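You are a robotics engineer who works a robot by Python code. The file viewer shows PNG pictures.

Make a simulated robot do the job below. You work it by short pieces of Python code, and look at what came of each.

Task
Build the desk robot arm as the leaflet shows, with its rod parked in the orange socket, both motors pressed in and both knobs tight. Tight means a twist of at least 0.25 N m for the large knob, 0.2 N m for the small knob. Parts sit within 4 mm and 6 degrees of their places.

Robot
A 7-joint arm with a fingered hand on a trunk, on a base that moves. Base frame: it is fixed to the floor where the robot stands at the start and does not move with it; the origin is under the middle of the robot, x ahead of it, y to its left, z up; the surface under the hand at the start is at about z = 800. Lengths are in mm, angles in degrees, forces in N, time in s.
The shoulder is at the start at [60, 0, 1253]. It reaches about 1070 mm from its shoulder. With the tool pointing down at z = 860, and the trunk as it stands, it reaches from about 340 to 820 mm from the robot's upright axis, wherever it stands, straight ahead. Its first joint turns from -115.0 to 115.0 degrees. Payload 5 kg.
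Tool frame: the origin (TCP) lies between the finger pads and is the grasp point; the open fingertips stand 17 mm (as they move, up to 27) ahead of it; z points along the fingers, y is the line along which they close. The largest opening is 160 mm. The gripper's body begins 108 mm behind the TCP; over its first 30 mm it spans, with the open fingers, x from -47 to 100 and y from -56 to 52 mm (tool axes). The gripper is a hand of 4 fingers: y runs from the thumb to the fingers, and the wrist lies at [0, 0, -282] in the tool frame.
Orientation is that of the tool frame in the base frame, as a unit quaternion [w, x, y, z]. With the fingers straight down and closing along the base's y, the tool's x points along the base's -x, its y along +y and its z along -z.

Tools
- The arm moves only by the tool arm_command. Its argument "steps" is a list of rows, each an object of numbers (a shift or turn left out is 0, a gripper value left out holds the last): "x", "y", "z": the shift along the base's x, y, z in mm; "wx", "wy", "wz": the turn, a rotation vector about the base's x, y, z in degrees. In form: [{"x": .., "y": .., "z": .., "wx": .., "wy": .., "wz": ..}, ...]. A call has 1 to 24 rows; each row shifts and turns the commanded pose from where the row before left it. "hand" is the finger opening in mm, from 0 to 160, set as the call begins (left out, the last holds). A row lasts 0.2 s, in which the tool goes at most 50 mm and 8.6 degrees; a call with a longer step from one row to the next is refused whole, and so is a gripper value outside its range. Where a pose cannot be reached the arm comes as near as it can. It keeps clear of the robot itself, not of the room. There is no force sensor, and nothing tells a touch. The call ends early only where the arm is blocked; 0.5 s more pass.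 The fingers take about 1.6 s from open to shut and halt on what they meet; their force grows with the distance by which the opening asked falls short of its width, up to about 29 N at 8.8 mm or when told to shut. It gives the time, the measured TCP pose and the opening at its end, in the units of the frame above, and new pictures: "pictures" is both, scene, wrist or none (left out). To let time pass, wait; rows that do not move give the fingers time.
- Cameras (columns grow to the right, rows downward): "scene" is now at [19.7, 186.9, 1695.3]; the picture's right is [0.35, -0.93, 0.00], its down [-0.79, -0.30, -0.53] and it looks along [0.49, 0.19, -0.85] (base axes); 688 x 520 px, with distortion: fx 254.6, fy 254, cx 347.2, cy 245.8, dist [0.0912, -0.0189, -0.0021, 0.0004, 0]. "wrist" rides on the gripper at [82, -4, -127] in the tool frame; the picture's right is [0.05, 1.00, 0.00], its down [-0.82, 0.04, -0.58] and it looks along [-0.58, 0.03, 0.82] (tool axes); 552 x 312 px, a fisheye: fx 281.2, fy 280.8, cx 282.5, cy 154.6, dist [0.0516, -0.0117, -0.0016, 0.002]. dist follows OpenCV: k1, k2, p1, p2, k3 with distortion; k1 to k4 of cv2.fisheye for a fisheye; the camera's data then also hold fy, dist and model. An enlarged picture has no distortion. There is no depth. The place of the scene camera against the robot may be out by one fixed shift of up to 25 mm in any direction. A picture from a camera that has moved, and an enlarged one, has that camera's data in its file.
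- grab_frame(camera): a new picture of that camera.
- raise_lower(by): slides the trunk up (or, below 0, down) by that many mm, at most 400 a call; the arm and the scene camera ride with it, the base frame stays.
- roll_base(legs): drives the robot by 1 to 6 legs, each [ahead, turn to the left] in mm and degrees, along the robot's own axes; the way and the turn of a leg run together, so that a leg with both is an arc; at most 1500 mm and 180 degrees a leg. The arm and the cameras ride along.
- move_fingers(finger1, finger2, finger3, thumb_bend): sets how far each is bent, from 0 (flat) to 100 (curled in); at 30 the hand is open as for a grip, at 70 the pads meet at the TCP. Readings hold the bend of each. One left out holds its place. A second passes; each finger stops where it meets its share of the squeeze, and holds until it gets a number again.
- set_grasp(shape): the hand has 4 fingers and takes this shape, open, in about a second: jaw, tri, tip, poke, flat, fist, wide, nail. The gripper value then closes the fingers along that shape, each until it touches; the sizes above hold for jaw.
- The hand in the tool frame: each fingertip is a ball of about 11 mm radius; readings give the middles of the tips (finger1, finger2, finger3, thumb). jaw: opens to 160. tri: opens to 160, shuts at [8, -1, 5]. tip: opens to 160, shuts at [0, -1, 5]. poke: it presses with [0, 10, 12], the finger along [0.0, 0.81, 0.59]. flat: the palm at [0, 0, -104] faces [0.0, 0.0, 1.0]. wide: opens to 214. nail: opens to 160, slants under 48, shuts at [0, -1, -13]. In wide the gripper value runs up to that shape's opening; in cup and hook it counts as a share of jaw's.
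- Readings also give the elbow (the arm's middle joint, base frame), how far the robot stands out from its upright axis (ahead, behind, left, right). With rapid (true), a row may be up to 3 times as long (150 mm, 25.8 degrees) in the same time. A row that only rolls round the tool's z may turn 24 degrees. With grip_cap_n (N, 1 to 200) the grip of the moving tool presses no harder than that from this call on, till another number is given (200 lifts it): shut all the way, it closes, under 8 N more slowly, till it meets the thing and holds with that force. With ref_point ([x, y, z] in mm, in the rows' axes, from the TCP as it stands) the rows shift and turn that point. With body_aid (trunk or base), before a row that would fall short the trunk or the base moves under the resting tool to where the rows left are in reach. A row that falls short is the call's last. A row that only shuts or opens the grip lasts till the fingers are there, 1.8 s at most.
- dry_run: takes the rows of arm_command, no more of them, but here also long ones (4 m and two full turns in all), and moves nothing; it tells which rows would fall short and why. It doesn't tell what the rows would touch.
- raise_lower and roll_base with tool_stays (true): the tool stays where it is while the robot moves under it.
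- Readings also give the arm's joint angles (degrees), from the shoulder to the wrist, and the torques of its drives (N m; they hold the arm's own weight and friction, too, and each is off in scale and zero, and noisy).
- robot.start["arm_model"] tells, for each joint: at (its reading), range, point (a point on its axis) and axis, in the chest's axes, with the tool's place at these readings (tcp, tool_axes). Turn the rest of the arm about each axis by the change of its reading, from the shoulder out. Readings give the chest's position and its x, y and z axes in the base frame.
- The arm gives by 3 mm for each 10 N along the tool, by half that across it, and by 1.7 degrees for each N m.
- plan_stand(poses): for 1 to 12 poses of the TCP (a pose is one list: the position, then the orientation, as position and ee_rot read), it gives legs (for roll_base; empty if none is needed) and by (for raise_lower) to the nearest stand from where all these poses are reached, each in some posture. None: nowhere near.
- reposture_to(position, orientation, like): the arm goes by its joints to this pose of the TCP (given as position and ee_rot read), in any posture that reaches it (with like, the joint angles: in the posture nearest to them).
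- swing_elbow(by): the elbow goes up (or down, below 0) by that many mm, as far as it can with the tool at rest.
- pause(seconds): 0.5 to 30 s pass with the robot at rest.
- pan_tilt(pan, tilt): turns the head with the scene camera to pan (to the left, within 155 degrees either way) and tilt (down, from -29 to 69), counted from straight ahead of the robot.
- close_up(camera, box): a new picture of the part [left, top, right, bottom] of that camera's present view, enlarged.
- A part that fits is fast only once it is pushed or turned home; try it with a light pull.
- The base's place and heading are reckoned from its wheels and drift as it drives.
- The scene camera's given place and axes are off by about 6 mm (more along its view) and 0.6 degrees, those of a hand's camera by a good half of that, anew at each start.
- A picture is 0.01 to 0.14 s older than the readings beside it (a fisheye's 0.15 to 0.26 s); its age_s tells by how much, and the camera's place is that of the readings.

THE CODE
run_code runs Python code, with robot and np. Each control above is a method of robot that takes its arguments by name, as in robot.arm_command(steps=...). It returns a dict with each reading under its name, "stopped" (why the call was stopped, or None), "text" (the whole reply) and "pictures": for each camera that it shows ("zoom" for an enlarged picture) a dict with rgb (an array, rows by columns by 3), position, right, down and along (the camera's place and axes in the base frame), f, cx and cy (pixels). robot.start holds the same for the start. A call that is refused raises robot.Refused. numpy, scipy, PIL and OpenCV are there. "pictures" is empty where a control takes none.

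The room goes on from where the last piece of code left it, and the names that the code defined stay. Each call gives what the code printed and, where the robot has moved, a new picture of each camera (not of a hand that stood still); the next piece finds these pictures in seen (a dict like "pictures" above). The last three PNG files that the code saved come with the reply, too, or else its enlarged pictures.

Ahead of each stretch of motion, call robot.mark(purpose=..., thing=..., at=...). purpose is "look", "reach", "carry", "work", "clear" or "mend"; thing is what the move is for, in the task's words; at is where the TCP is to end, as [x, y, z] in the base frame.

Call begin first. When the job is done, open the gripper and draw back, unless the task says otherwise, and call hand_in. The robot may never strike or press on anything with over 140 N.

Request:
begin()

```text
The code runs in /workdir/runs/start0.
time_s: 0.0
position: [520.4, -96.6, 1143.0]
ee_rot: [0.001, 0.0, 1.0, 0.0]
opening: 160.0
shape: jaw
bend: [30.0, 30.0, 30.0, 30.0]
fingertips: [[30.2, 90.3, 7.0], [0.0, 89.3, 6.5], [-30.8, 90.1, 6.5], [-0.5, -92.2, 4.0]]
joint angles: [-15.7, 15.3, -31.5, 111.9, -8.0, 64.8, -128.1]
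joint torques: [-0.03, -15.47, -0.86, -8.86, 0.06, 0.0, -0.01]
elbow: [192.8, 17.0, 1617.6]
trunk travel left (down, up): [-862.0, 128.0]
robot x, y, heading: [1.9, 2.7, -0.1]
stands out: [587.0, 302.0, 345.0, 345.0]
chest position: [-0.1, -0.3, 1253.0]
chest axes: [[1.0, 0.0, 0.0], [0.0, 1.0, -0.0001], [0.0, 0.0001, 1.0]]
head pan, tilt: [20.8, 58.1]
at 0 s; pictures: scene, wrist
```

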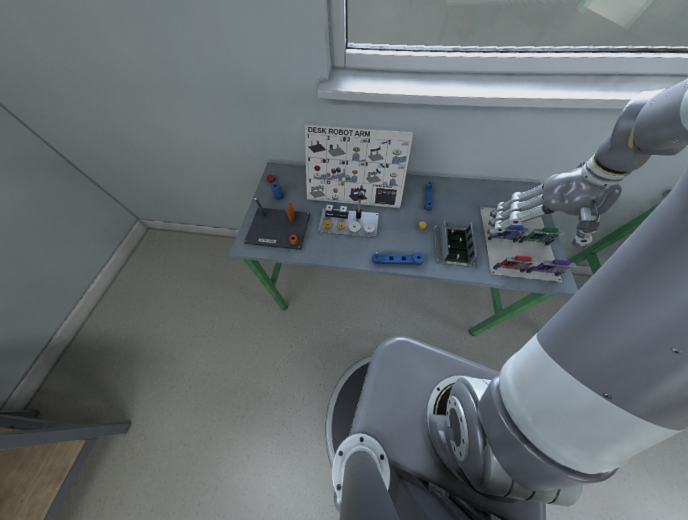

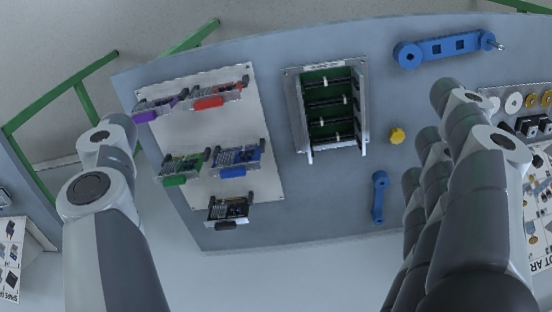

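```python
from PIL import Image
import json
print({k:v for k,v in robot.start.items() if k not in('pictures','text')})
def sv(p,name,scale=1):
    im=Image.fromarray(p['rgb'])
    if scale!=1: im=im.resize((int(im.width*scale),int(im.height*scale)),Image.LANCZOS)
    im.save(name)
r=robot.close_up(camera='scene',box=[298,118,418,212])
z=r['pictures']['zoom']; print({k:v for k,v in z.items() if k!='rgb'}, z['rgb'].shape)
sv(z,'a.png',2)
r=robot.close_up(camera='scene',box=[235,165,350,255]); sv(r['pictures']['zoom'],'b.png',2)
r=robot.close_up(camera='scene',box=[335,175,455,275]); sv(r['pictures']['zoom'],'c.png',2)
```

```text
{'stopped': None, 'time_s': 0.0, 'position': [520.4, -96.6, 1143.0], 'ee_rot': [0.001, 0.0, 1.0, 0.0], 'opening': 160.0, 'shape': 'jaw', 'bend': [30.0, 30.0, 30.0, 30.0], 'fingertips': [[30.2, 90.3, 7.0], [0.0, 89.3, 6.5], [-30.8, 90.1, 6.5], [-0.5, -92.2, 4.0]], 'joint angles': [-15.7, 15.3, -31.5, 111.9, -8.0, 64.8, -128.1], 'joint torques': [-0.03, -15.47, -0.86, -8.86, 0.06, 0.0, -0.01], 'elbow': [192.8, 17.0, 1617.6], 'trunk travel left (down, up)': [-862.0, 128.0], 'robot x, y, heading': [1.9, 2.7, -0.1], 'stands out': [587.0, 302.0, 345.0, 345.0], 'chest position': [-0.1, -0.3, 1253.0], 'chest axes': [[1.0, 0.0, 0.0], [0.0, 1.0, -0.0001], [0.0, 0.0001, 1.0]], 'head pan, tilt': [20.8, 58.1], 'arm_model': {'at': [-15.68, 15.31, -31.51, 111.91, -7.96, 64.84, -128.07], 'range': [[-112.0, 112.0], [-18.0, 155.0], [-147.0, 147.0], [2.0, 147.0], [-164.0, 164.0], [-164.0, 164.0], [-172.0, 172.0]], 'point': [[59.9, -0.1, -99.9], [59.9, -0.1, 0.1], [89.4, 8.2, 112.0], [195.1, 16.4, 364.3], [315.2, -21.3, 324.8], [521.2, -98.0, 172.8], [521.2, -98.0, 102.8]], 'axis': [[0.0, 0.0001, -1.0], [-0.2703, 0.9628, 0.0], [0.2541, 0.0713, 0.9645], [0.2549, 0.9571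, -0.1379], [0.7707, -0.2872, -0.5688], [0.5341, 0.6817, -0.4999], [0.0004, 0.0001, -1.0]], 'slides': [False, False, False, False, False, False, False], 'tcp': [521.3, -98.0, -108.9], 'tool_axes': [[-1.0, 0.0, -0.0004], [0.0, 1.0, 0.0001], [0.0004, 0.0001, -1.0]]}}
{'position': array([  19.7,  186.9, 1695.3]), 'right': array([ 0.3549, -0.9349,  0.    ]), 'down': array([-0.7935, -0.3012, -0.5288]), 'along': array([ 0.4944,  0.1877, -0.8487]), 'f': 1433.8, 'cx': 284.2, 'cy': 704.5, 'age_s': 0.042} (516, 688, 3)
at 0 s; pictures: a.png, b.png, c.png
```

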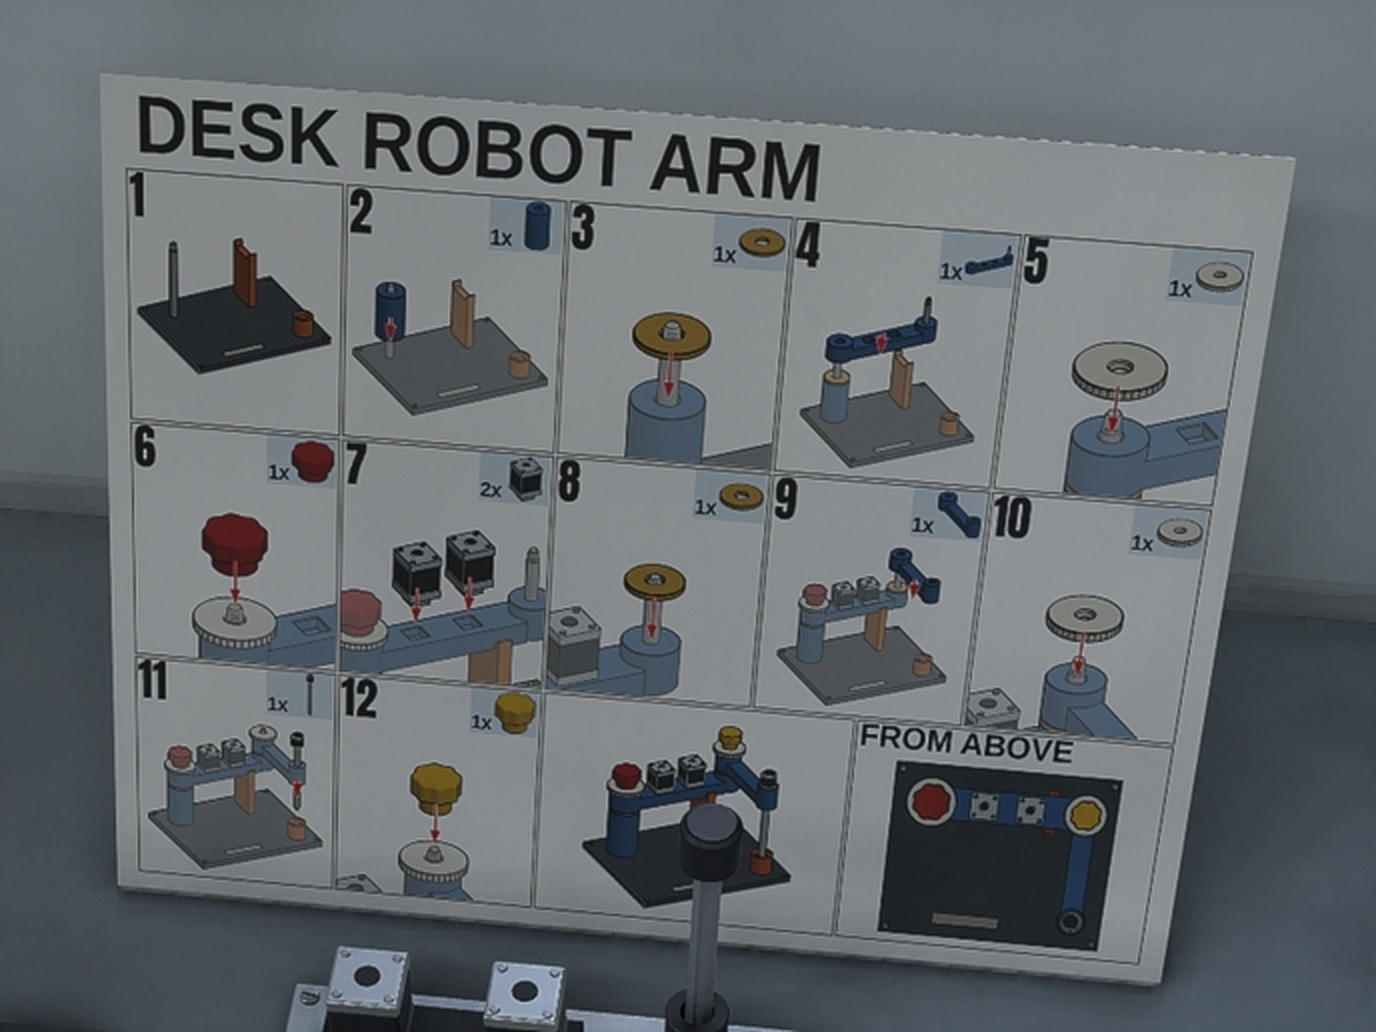

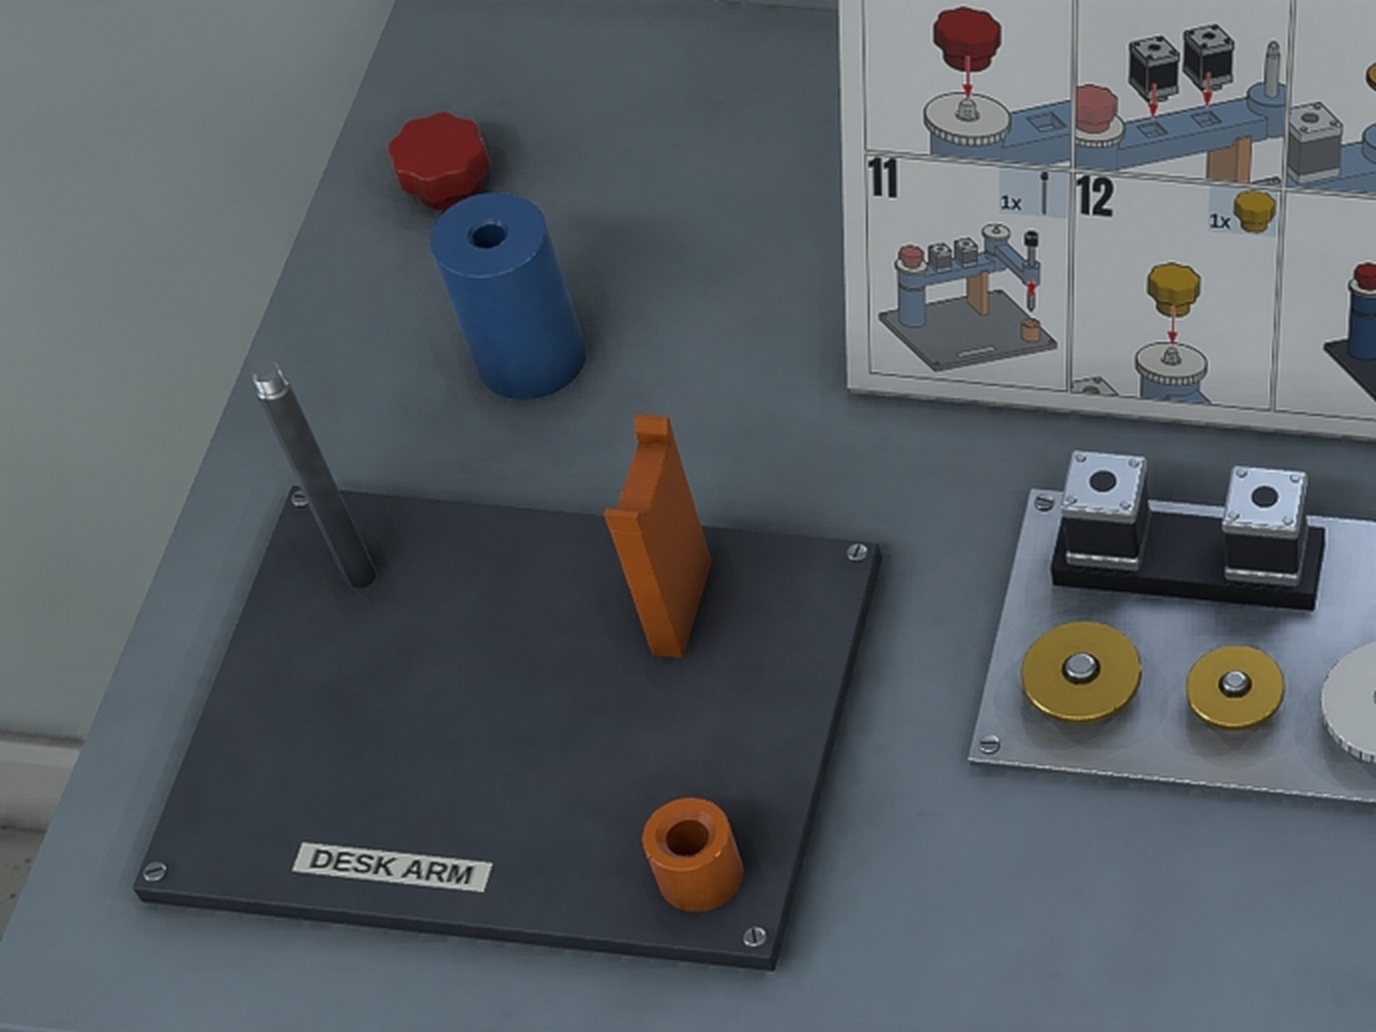

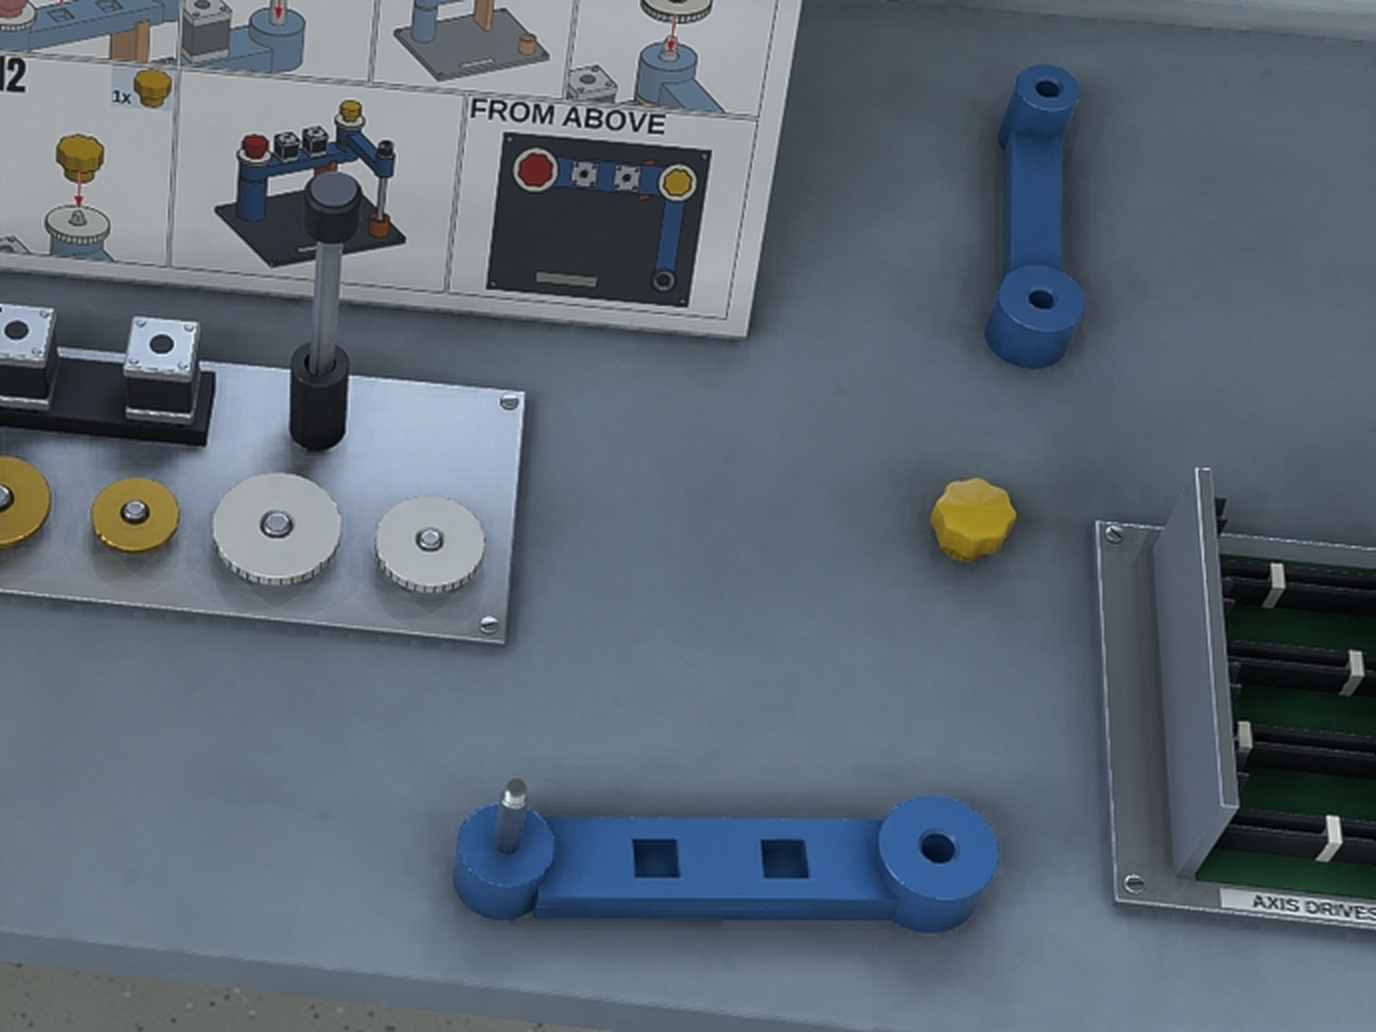

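```python
import cv2
def zoom(cam,box):
    return robot.close_up(camera=cam,box=[float(b) for b in box])['pictures']['zoom']
def ray(p,u,v):
    # for enlarged pictures (no distortion)
    d=p['along']+p['right']*(u-p['cx'])/p['f']+p['down']*(v-p['cy'])/p['f']
    return p['position'],d/np.linalg.norm(d)
def hit(p,u,v,z):
    o,d=ray(p,u,v); return o+d*(z-o[2])/d[2]
def proj(p,X):
    X=np.asarray(X,float)-p['position']
    a=X@p['along']; return np.stack([p['cx']+p['f']*(X@p['right'])/a, p['cy']+p['f']*(X@p['down'])/a],-1)
ZB=zoom('scene',[235,165,350,255]); ZC=zoom('scene',[335,175,455,275]); ZA=zoom('scene',[298,118,418,212])
np.set_printoptions(precision=1,suppress=True)
for n,(u,v) in dict(plateFL=(138,886),plateFR=(775,955),plateBR=(880,545),plateBL=(292,487),post=(360,575),sock=(698,875),cradle=(678,610),col=(528,350),red=(447,180),trayFL=(972,760),trayBL=(1032,490)).items():
    print(n,hit(ZB,u/2,v/2,800),hit(ZB,u/2,v/2,808))
for n,(u,v) in dict(trayFR=(503,640),trayBR=(524,392),linkpin=(500,880),linkhub=(935,885),yknob=(970,540),fa1=(1030,330),fa2=(1035,140),rod=(318,430),leafBR=(745,337)).items():
    print(n,hit(ZC,u/2,v/2,800))
print(robot.start['pictures']['scene'].keys(), {k:v for k,v in robot.start['pictures']['wrist'].items() if k!='rgb'})
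z=zoom('scene',[303,135,360,178]); sv(z,'a.png',2)
z=zoom('scene',[355,135,412,178]); sv(z,'b.png',2)
z=zoom('scene',[345,168,405,213]); sv(z,'c.png',2)
```

```text
plateFL [406.4 787.1 800. ] [402.9 781.7 808. ]
plateFR [461.8 558.5 800. ] [457.9 555.2 808. ]
plateBR [645.2 603.6 800. ] [639.6 599.8 808. ]
plateBL [589.3 833.6 800. ] [584.2 827.8 808. ]
post [560.1 785.7 800. ] [555.3 780.3 808. ]
sock [482.5 599.8 800. ] [478.4 596.1 808. ]
cradle [588.5 662.5 800. ] [583.5 658.3 808. ]
col [686.8 781.7 800. ] [680.9 776.4 808. ]
red [760.6 861.3 800. ] [754.  855.2 808. ]
trayFL [564.3 527.8 800. ] [559.5 524.8 808. ]
trayBL [691.8 559.3 800. ] [685.8 556.  808. ]
trayFR [624.8 284.9 800. ]
trayBR [752.  315.1 800. ]
linkpin [517.7 252.8 800. ]
linkhub [575.2  95.3 800. ]
yknob [742.3 117.2 800. ]
fa1 [864.9 116.6 800. ]
fa2 [979.8 137.3 800. ]
rod [700.5 391.8 800. ]
leafBR [816.3 233.2 800. ]
dict_keys(['position', 'right', 'down', 'along', 'f', 'cx', 'cy', 'fy', 'dist', 'model', 'age_s', 'rgb']) {'position': array([ 439.1, -100.9, 1270.9]), 'right': array([-0.1,  1. , -0. ]), 'down': array([0.8, 0. , 0.6]), 'along': array([ 0.6,  0. , -0.8]), 'f': 281.2, 'cx': 282.5, 'cy': 154.6, 'fy': 280.8, 'dist': array([ 0.1, -0. , -0. ,  0. ]), 'model': 'fisheye', 'age_s': 0.179}
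at 0 s; pictures: a.png, b.png, c.png
```

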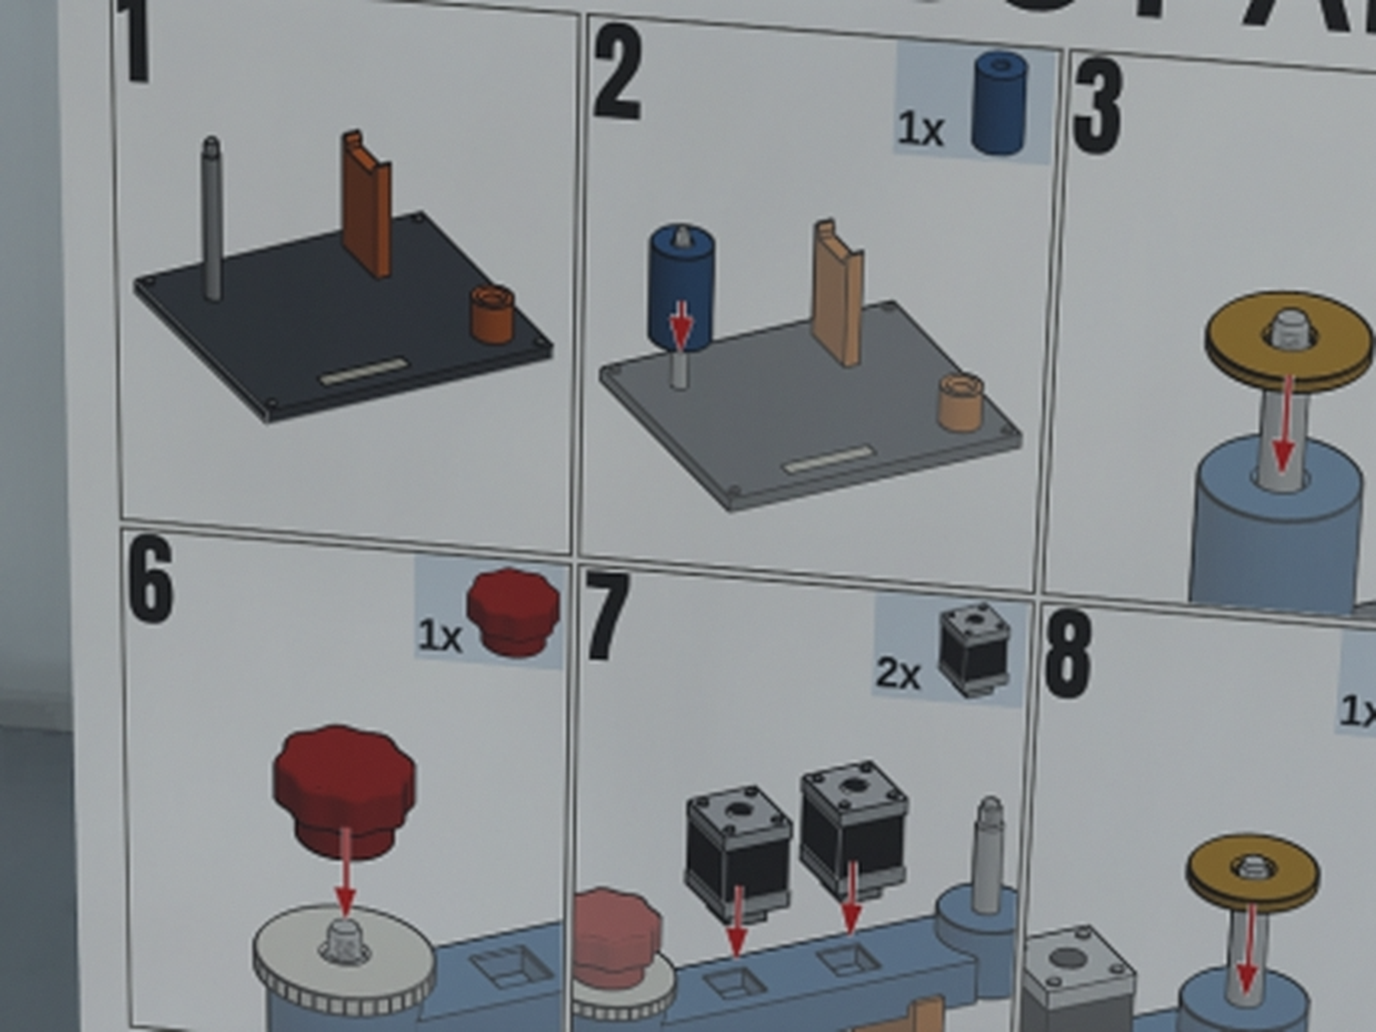

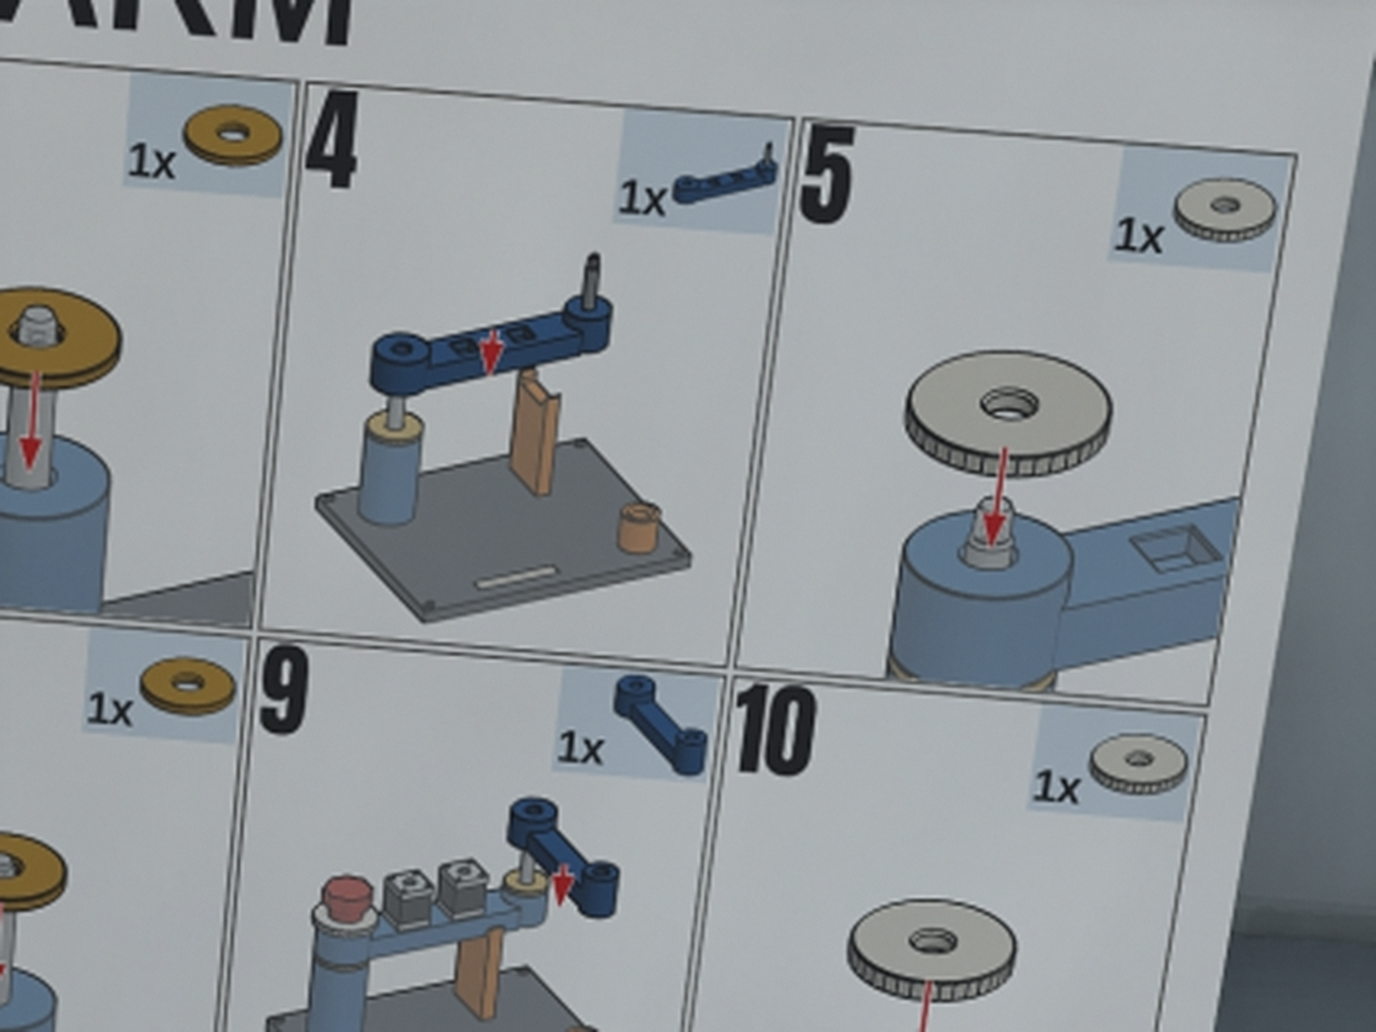

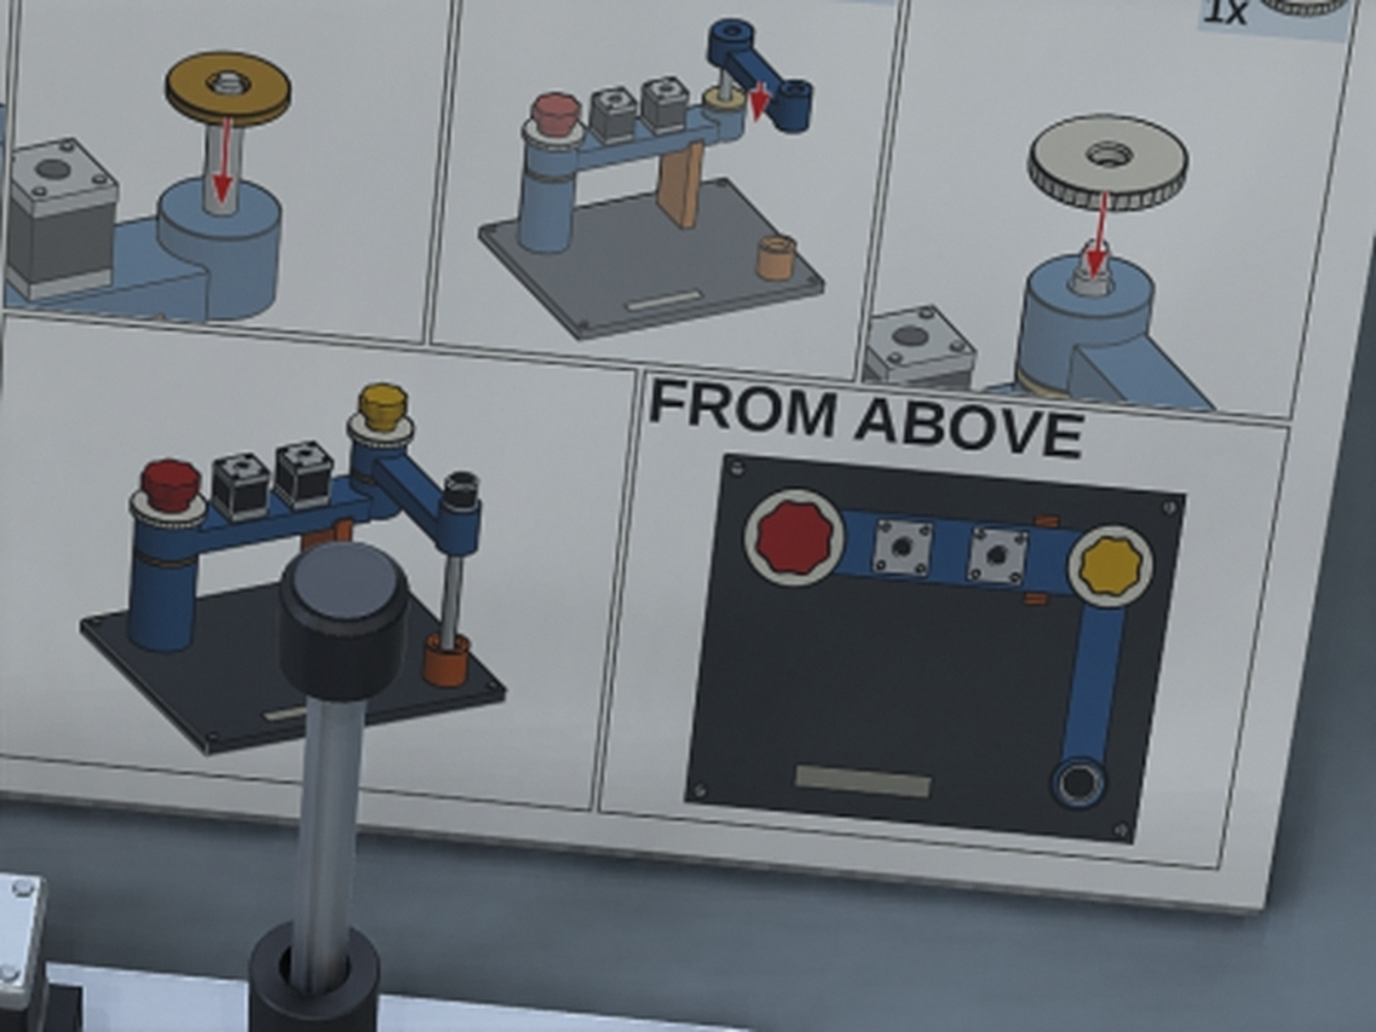

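```python
S0=robot.start['pictures']['scene']; W0=robot.start['pictures']['wrist']
def rayS(p,u,v):
    K=np.array([[p['f'],0,p['cx']],[0,p.get('fy',p['f']),p['cy']],[0,0,1.]])
    pt=np.array([[[u,v]]],float)
    if p.get('model')=='fisheye': x,y=cv2.fisheye.undistortPoints(pt,K,np.array(p['dist'],float))[0,0]
    elif 'dist' in p: x,y=cv2.undistortPoints(pt,K,np.array(p['dist'],float))[0,0]
    else: x,y=(u-p['cx'])/p['f'],(v-p['cy'])/p['f']
    d=p['along']+p['right']*x+p['down']*y
    return p['position'],d/np.linalg.norm(d)
ray=rayS
th=np.radians(13.7); N=np.array([np.cos(th),np.sin(th),0]); U=np.array([np.sin(th),-np.cos(th),0])
def nu(X): return np.array([X@N,X@U,X[2]])
for n,(u,v,z) in dict(FL=(230,254,800),FR=(578,292,800),BL=(268,162,800),legL=(284,307,0),legR=(472,332,0),wallfloor=(145,226,0),wf2=(238,234,0),sill=(320,97,1000),bench=(130,425,800)).items():
    X=hit(S0,u,v,z); print(n,X,nu(X))
sv(zoom('scene',[200,110,600,410]),'a.png',2)
sv(zoom('wrist',[380,0,552,130]),'b.png',2)
sv(zoom('wrist',[330,110,450,240]),'c.png',2)
```

```text
FL [338.5 808.5 800. ] [ 520.4 -705.3  800. ]
FR [ 648.7 -446.1  800. ] [524.6 587.1 800. ]
BL [868.9 941.1 800. ] [1067.  -708.5  800. ]
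legL [397.8 788.    0. ] [ 573.1 -671.3    0. ]
legR [ 683.8 -405.7    0. ] [568.3 556.1   0. ]
wallfloor [ 612.4 2111.7    0. ] [ 1095.1 -1906.6     0. ]
wf2 [ 801.9 1412.5    0. ] [ 1113.6 -1182.4     0. ]
sill [1170.9  764.7 1000. ] [1318.7 -465.6 1000. ]
bench [-213.3  734.8  800. ] [ -33.2 -764.4  800. ]
at 0 s; pictures: a.png, b.png, c.png
```

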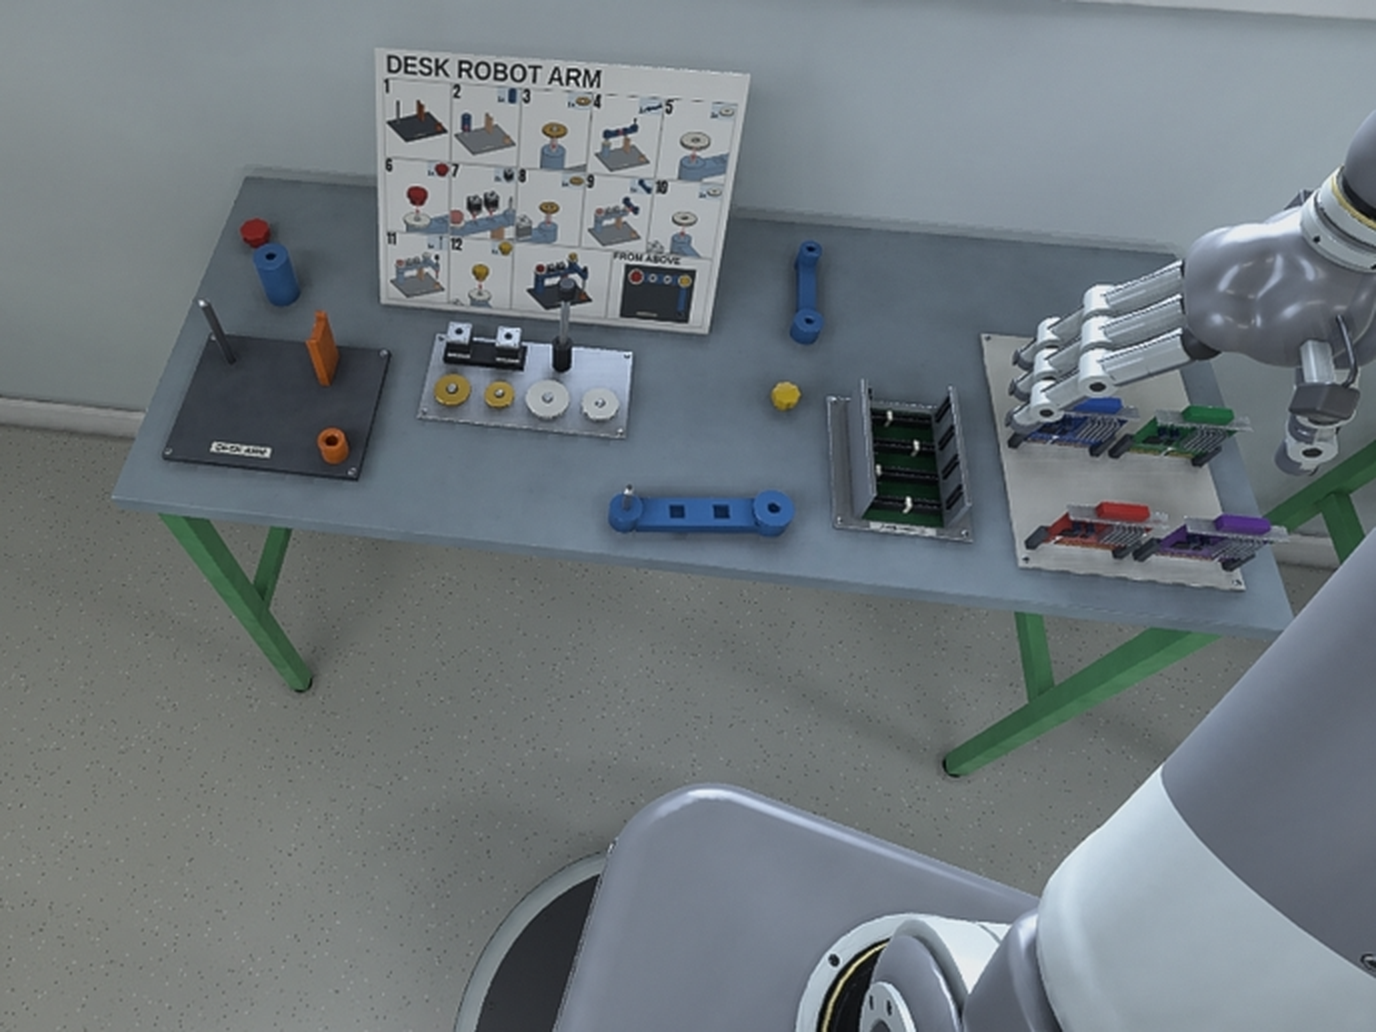

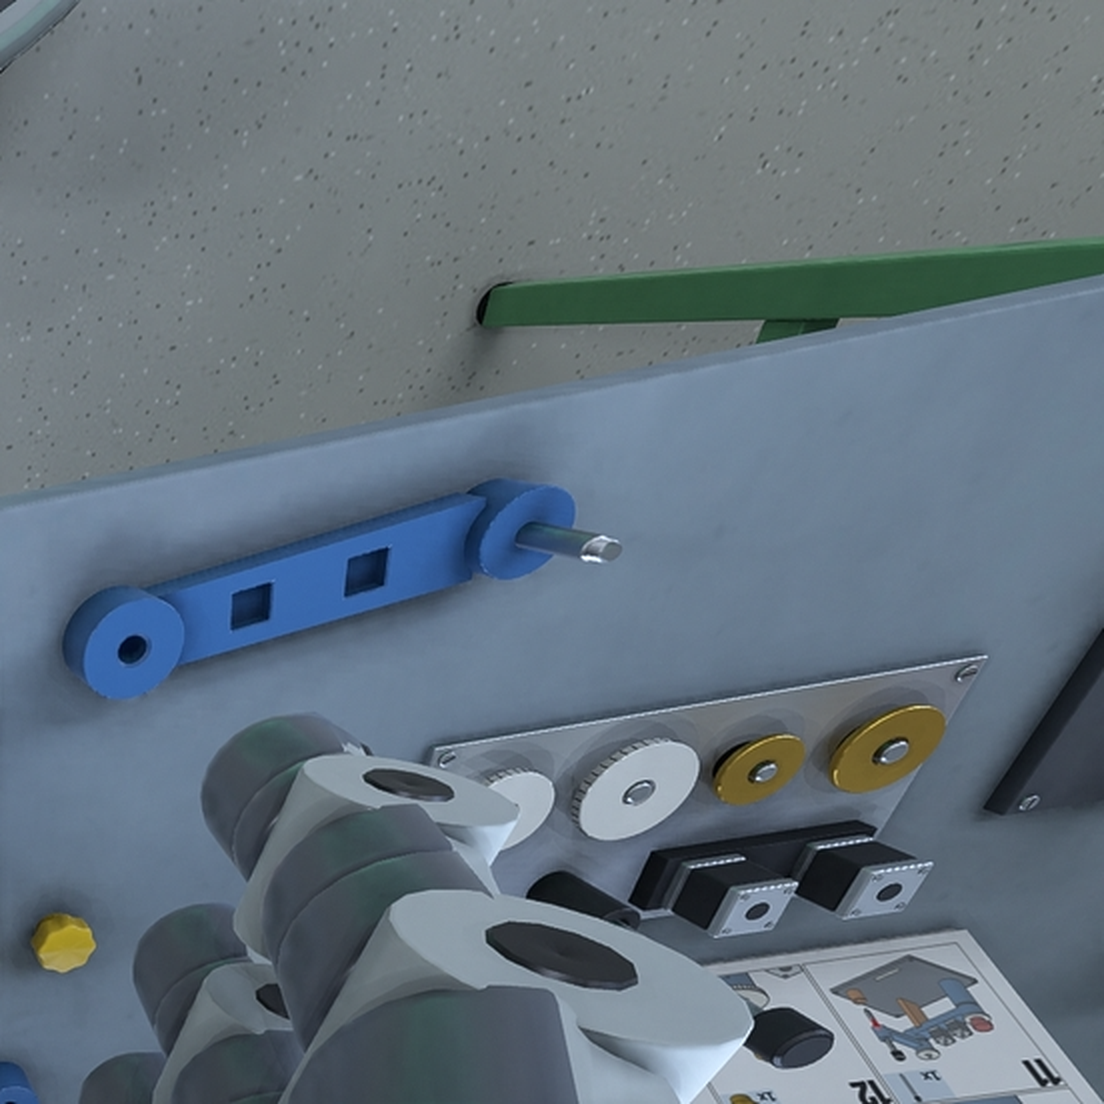

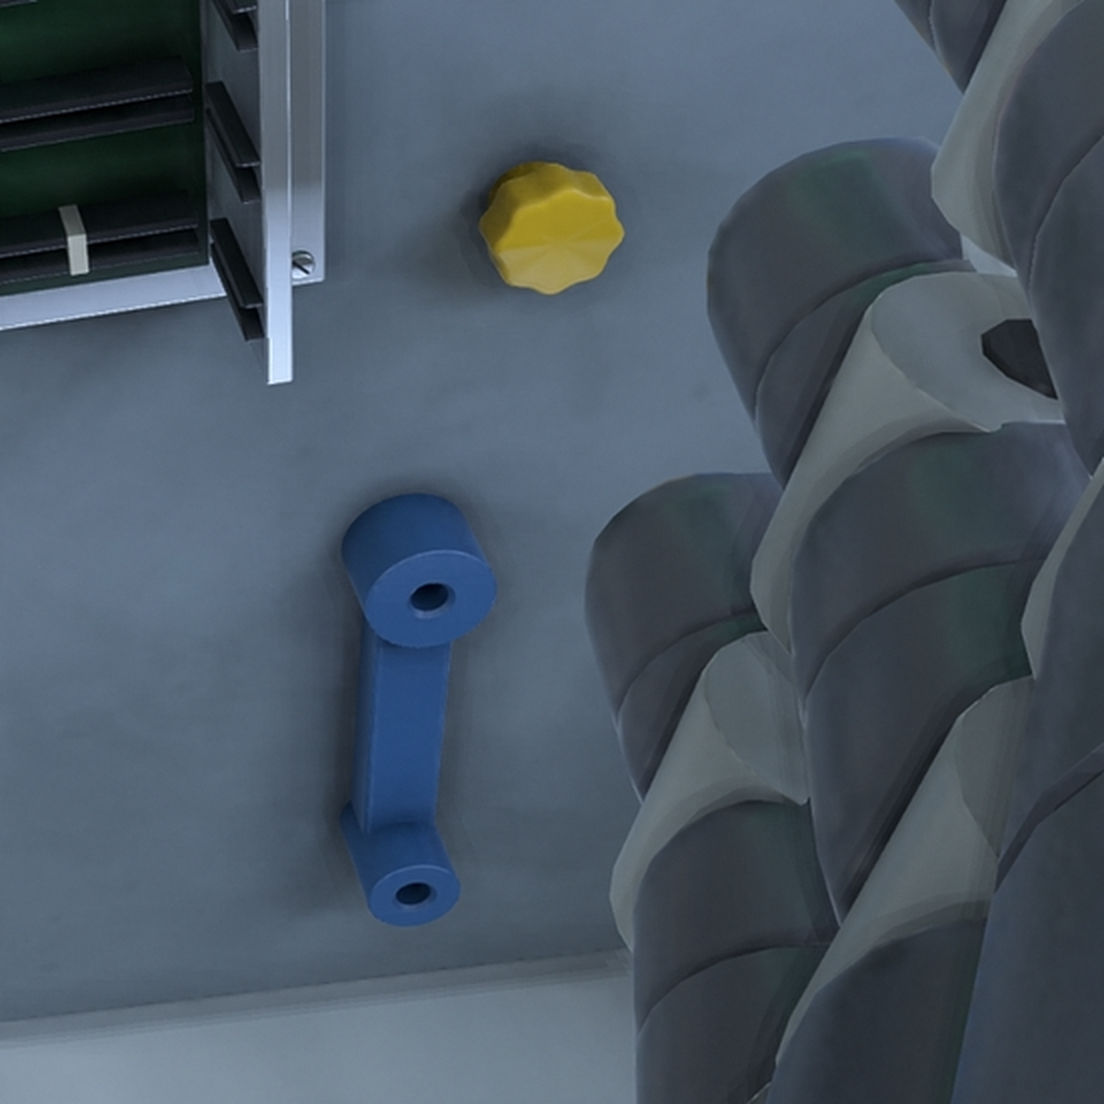

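```python
ZD=zoom('scene',[200,110,600,410]); WB=zoom('wrist',[380,0,552,130]); WC=zoom('wrist',[330,110,450,240])
for z in (100,200,300,400):
    print(z,[ (hit(ZD,u/2,v/2,z)[:2].round(), np.linalg.norm(hit(ZD,u/2,v/2,z)[:2]).round()) for u,v in [(458,1020),(490,925),(545,875),(605,852)]])
for z in (1050,1100,1130):
    print(z,[ hit(ZD,u/2,v/2,z)[:2].round() for u,v in [(570,1000),(612,850),(700,787),(760,797),(1035,900)]])
def tri(obs):
    A=np.zeros((3,3));b=np.zeros(3);rs=[]
    for p,u,v in obs:
        o,d=ray(p,u,v);M=np.eye(3)-np.outer(d,d);A+=M;b+=M@o;rs.append((o,M))
    X=np.linalg.solve(A,b)
    return X,[round(float(np.linalg.norm(M@(X-o))),1) for o,M in rs]
for n,a,b in [('hubhole',(ZC,937,847),(WB,133,649)),('pintip',(ZC,516,787),(WB,609,549)),('screwFL',(ZB,989,744),(WB,967,673)),('screwFR',(ZC,489,625),(WB,446,757)),('peg1',(ZB,1080,665),(WB,895,751)),('peg2',(ZB,1235,681),(WB,765,772)),('peg3',(ZC,277,522),(WB,641,793)),('m1',(ZB,1102,481),(WB,889,891)),('m2',(ZB,1264,496),(WB,757,912)),('platescrew',(ZB,755,936),(WB,1028,802)),('rodtop',(ZC,333,190),(WB,806,1047)),('yk',(ZC,974,512),(WC,552,240)),('fa1',(ZC,1041,298),(WC,430,598)),('fa2',(ZC,1048,89),(WC,414,893))]:
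    X,e=tri([(a[0],a[1]/2,a[2]/2),(b[0],b[1]/2,b[2]/2)]); print(n,X,nu(X),e)
sv(zoom('scene',[480,150,660,285]),'a.png',2)
```

```text
100 [(array([ -4., 281.]), np.float64(281.0)), (array([132., 284.]), np.float64(313.0)), (array([232., 227.]), np.float64(325.0)), (array([299., 147.]), np.float64(333.0))]
200 [(array([ -3., 275.]), np.float64(275.0)), (array([125., 278.]), np.float64(305.0)), (array([218., 225.]), np.float64(313.0)), (array([282., 149.]), np.float64(319.0))]
300 [(array([ -1., 269.]), np.float64(269.0)), (array([118., 272.]), np.float64(296.0)), (array([205., 222.]), np.float64(302.0)), (array([264., 152.]), np.float64(305.0))]
400 [(array([  0., 264.]), np.float64(264.0)), (array([111., 266.]), np.float64(288.0)), (array([192., 220.]), np.float64(292.0)), (array([247., 154.]), np.float64(291.0))]
1050 [array([ 44., 165.]), array([136., 167.]), array([196., 122.]), array([204.,  82.]), array([204., -99.])]
1100 [array([ 42., 166.]), array([127., 168.]), array([182., 127.]), array([190.,  90.]), array([190., -77.])]
1130 [array([ 41., 167.]), array([121., 169.]), array([174., 130.]), array([181.,  95.]), array([181., -64.])]
hubhole [537.2 101.8 873.5] [546.   28.3 873.5] [7.8, 7.8]
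pintip [488.  246.8 904. ] [ 532.6 -124.2  904. ] [8.7, 8.7]
screwFL [538.4 505.1 838.3] [ 642.7 -363.2  838.3] [10.0, 10.0]
screwFR [587.6 282.9 844.6] [ 637.9 -135.7  844.6] [10.5, 10.5]
peg1 [571.8 483.6 852.3] [ 670.1 -334.4  852.3] [10.7, 10.7]
peg2 [584.4 429.3 853.1] [ 669.4 -278.7  853.1] [10.6, 10.6]
peg3 [596.3 374.2 856.3] [ 668.  -222.3  856.3] [10.6, 10.6]
m1 [630.4 498.8 880.3] [ 730.6 -335.3  880.3] [11.3, 11.3]
m2 [643.8 441.9 881.6] [ 730.1 -276.8  881.6] [11.0, 11.0]
platescrew [538.2 591.4 794.3] [ 663.  -447.1  794.3] [62.1, 62.1]
rodtop [658. 380. 976.] [ 729.3 -213.3  976. ] [12.1, 12.1]
yk [690.2 121.2 865.6] [699.2  45.7 865.6] [10.6, 10.6]
fa1 [800.7 120.3 868.9] [806.4  72.8 868.9] [12.9, 12.9]
fa2 [912.7 143.  872.4] [920.6  77.2 872.4] [14.4, 14.4]
at 0 s; pictures: a.png
```

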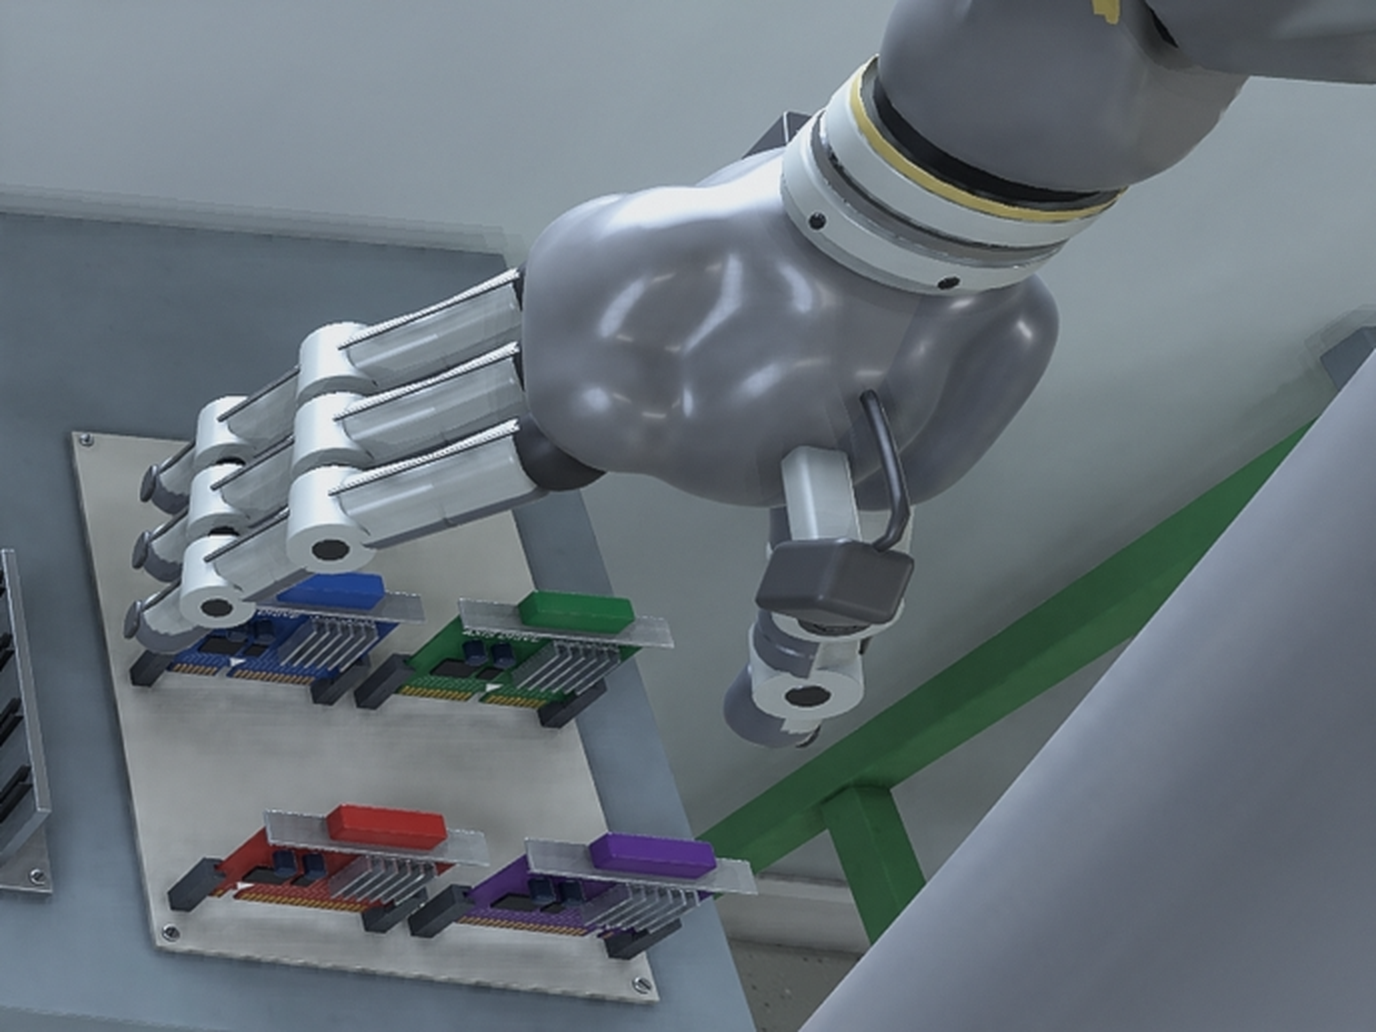

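```python
from scipy.optimize import least_squares
from scipy.spatial.transform import Rotation as Rot
from PIL import ImageDraw
ZH=zoom('scene',[480,150,660,285])
def Rq(q): return Rot.from_quat([q[1],q[2],q[3],q[0]]).as_matrix()
def qR(R):
    q=Rot.from_matrix(R).as_quat(); return [float(q[3]),float(q[0]),float(q[1]),float(q[2])]
def adj(p,dp,dr):
    q=dict(p); R=Rot.from_rotvec(dr).as_matrix()
    q['position']=p['position']+dp
    for k in('right','down','along'): q[k]=R@p[k]
    return q
pairs=[('hubhole',(ZC,937,847),(WB,133,649)),('pintip',(ZC,516,787),(WB,609,549)),('screwFL',(ZB,989,744),(WB,967,673)),('screwFR',(ZC,489,625),(WB,446,757)),('peg1',(ZB,1080,665),(WB,895,751)),('peg2',(ZB,1235,681),(WB,765,772)),('peg3',(ZC,277,522),(WB,641,793)),('m1',(ZB,1102,481),(WB,889,891)),('m2',(ZB,1264,496),(WB,757,912)),('platescrew',(ZB,857,551),(WB,1028,802)),('rodtop',(ZC,333,190),(WB,806,1047)),('yk',(ZC,974,512),(WC,552,240)),('fa1',(ZC,1041,298),(WC,430,598)),('fa2',(ZC,1048,89),(WC,414,893))]
def res(x,out=False):
    r=[];P={}
    for n,a,b in pairs:
        pa=adj(a[0],x[0:3],np.radians(x[3:6]));pb=adj(b[0],x[6:9],np.radians(x[9:12]))
        oa,da=ray(pa,a[1]/2,a[2]/2);ob,db=ray(pb,b[1]/2,b[2]/2)
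        c=np.cross(da,db);c/=np.linalg.norm(c);r.append((oa-ob)@c/0.6)
        P[n]=tri([(pa,a[1]/2,a[2]/2),(pb,b[1]/2,b[2]/2)])[0]
    r+=[(P['screwFL'][2]-P['screwFR'][2])/1,(P['m1'][2]-P['m2'][2])/1,(P['fa1'][2]-P['fa2'][2])/3,(P['screwFL'][2]-805)/10]
    r+=list(x[0:3]/15)+list(x[3:6]/.4)+list(x[6:9]/2.5)+list(x[9:12]/.25)
    return P if out else np.array(r)
s=least_squares(res,np.zeros(12)); print(s.x,s.fun)
for n,X in res(s.x,True).items(): print(n,X,nu(X))
x0=s.x
im=Image.fromarray(ZH['rgb']).resize((1376,1032),Image.LANCZOS);d=ImageDraw.Draw(im)
R=Rq(robot.start['ee_rot'])
for t in robot.start['fingertips']+[[82,-4,-127]]:
    X=np.array(robot.start['position'])+R@np.array(t)
    for p,c in((ZH,'red'),(adj(ZH,x0[:3],np.radians(x0[3:6])),'lime')):
        u,v=proj(p,X)*2; rr=2*11*p['f']/((X-p['position'])@p['along']); d.ellipse([u-rr,v-rr,u+rr,v+rr],outline=c)
im.save('a.png')
```

```text
[-12.9   5.5 -11.3   0.3   0.5   0.2   0.4  -0.2  -0.1  -0.1  -0.   -0.1] [ 0.3 -0.  -0.9  1.7  0.2 -0.2 -0.1 -0.2 -1.4  0.8  0.5 -1.1  0.3  0.4
 -0.1 -0.5 -2.9  0.6 -0.9  0.4 -0.8  0.8  1.2  0.5  0.1 -0.1 -0.  -0.5
 -0.  -0.4]
hubhole [540.8 115.3 832.2] [552.8  16.1 832.2]
pintip [485.2 263.9 875.2] [ 533.9 -141.5  875.2]
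screwFL [536.2 528.  811.2] [ 646.  -385.9  811.2]
screwFR [589.9 301.8 811.2] [ 644.6 -153.5  811.2]
peg1 [570.9 505.8 825.2] [ 674.5 -356.2  825.2]
peg2 [584.4 450.6 825. ] [ 674.5 -299.4  825. ]
peg3 [597.4 394.5 826.9] [ 673.9 -241.8  826.9]
m1 [631.3 520.7 854.7] [ 736.6 -356.4  854.7]
m2 [645.6 462.7 855.1] [ 736.8 -296.6  855.1]
platescrew [596.4 609.1 815.6] [ 723.7 -450.5  815.6]
rodtop [659.4 397.3 954.2] [ 734.8 -229.8  954.2]
yk [703.2 135.  824. ] [715.2  35.4 824. ]
fa1 [817.9 133.  829.8] [826.1  64.5 829.8]
fa2 [929.8 155.1 838.5] [940.   69.5 838.5]
at 0 s; pictures: a.png
```

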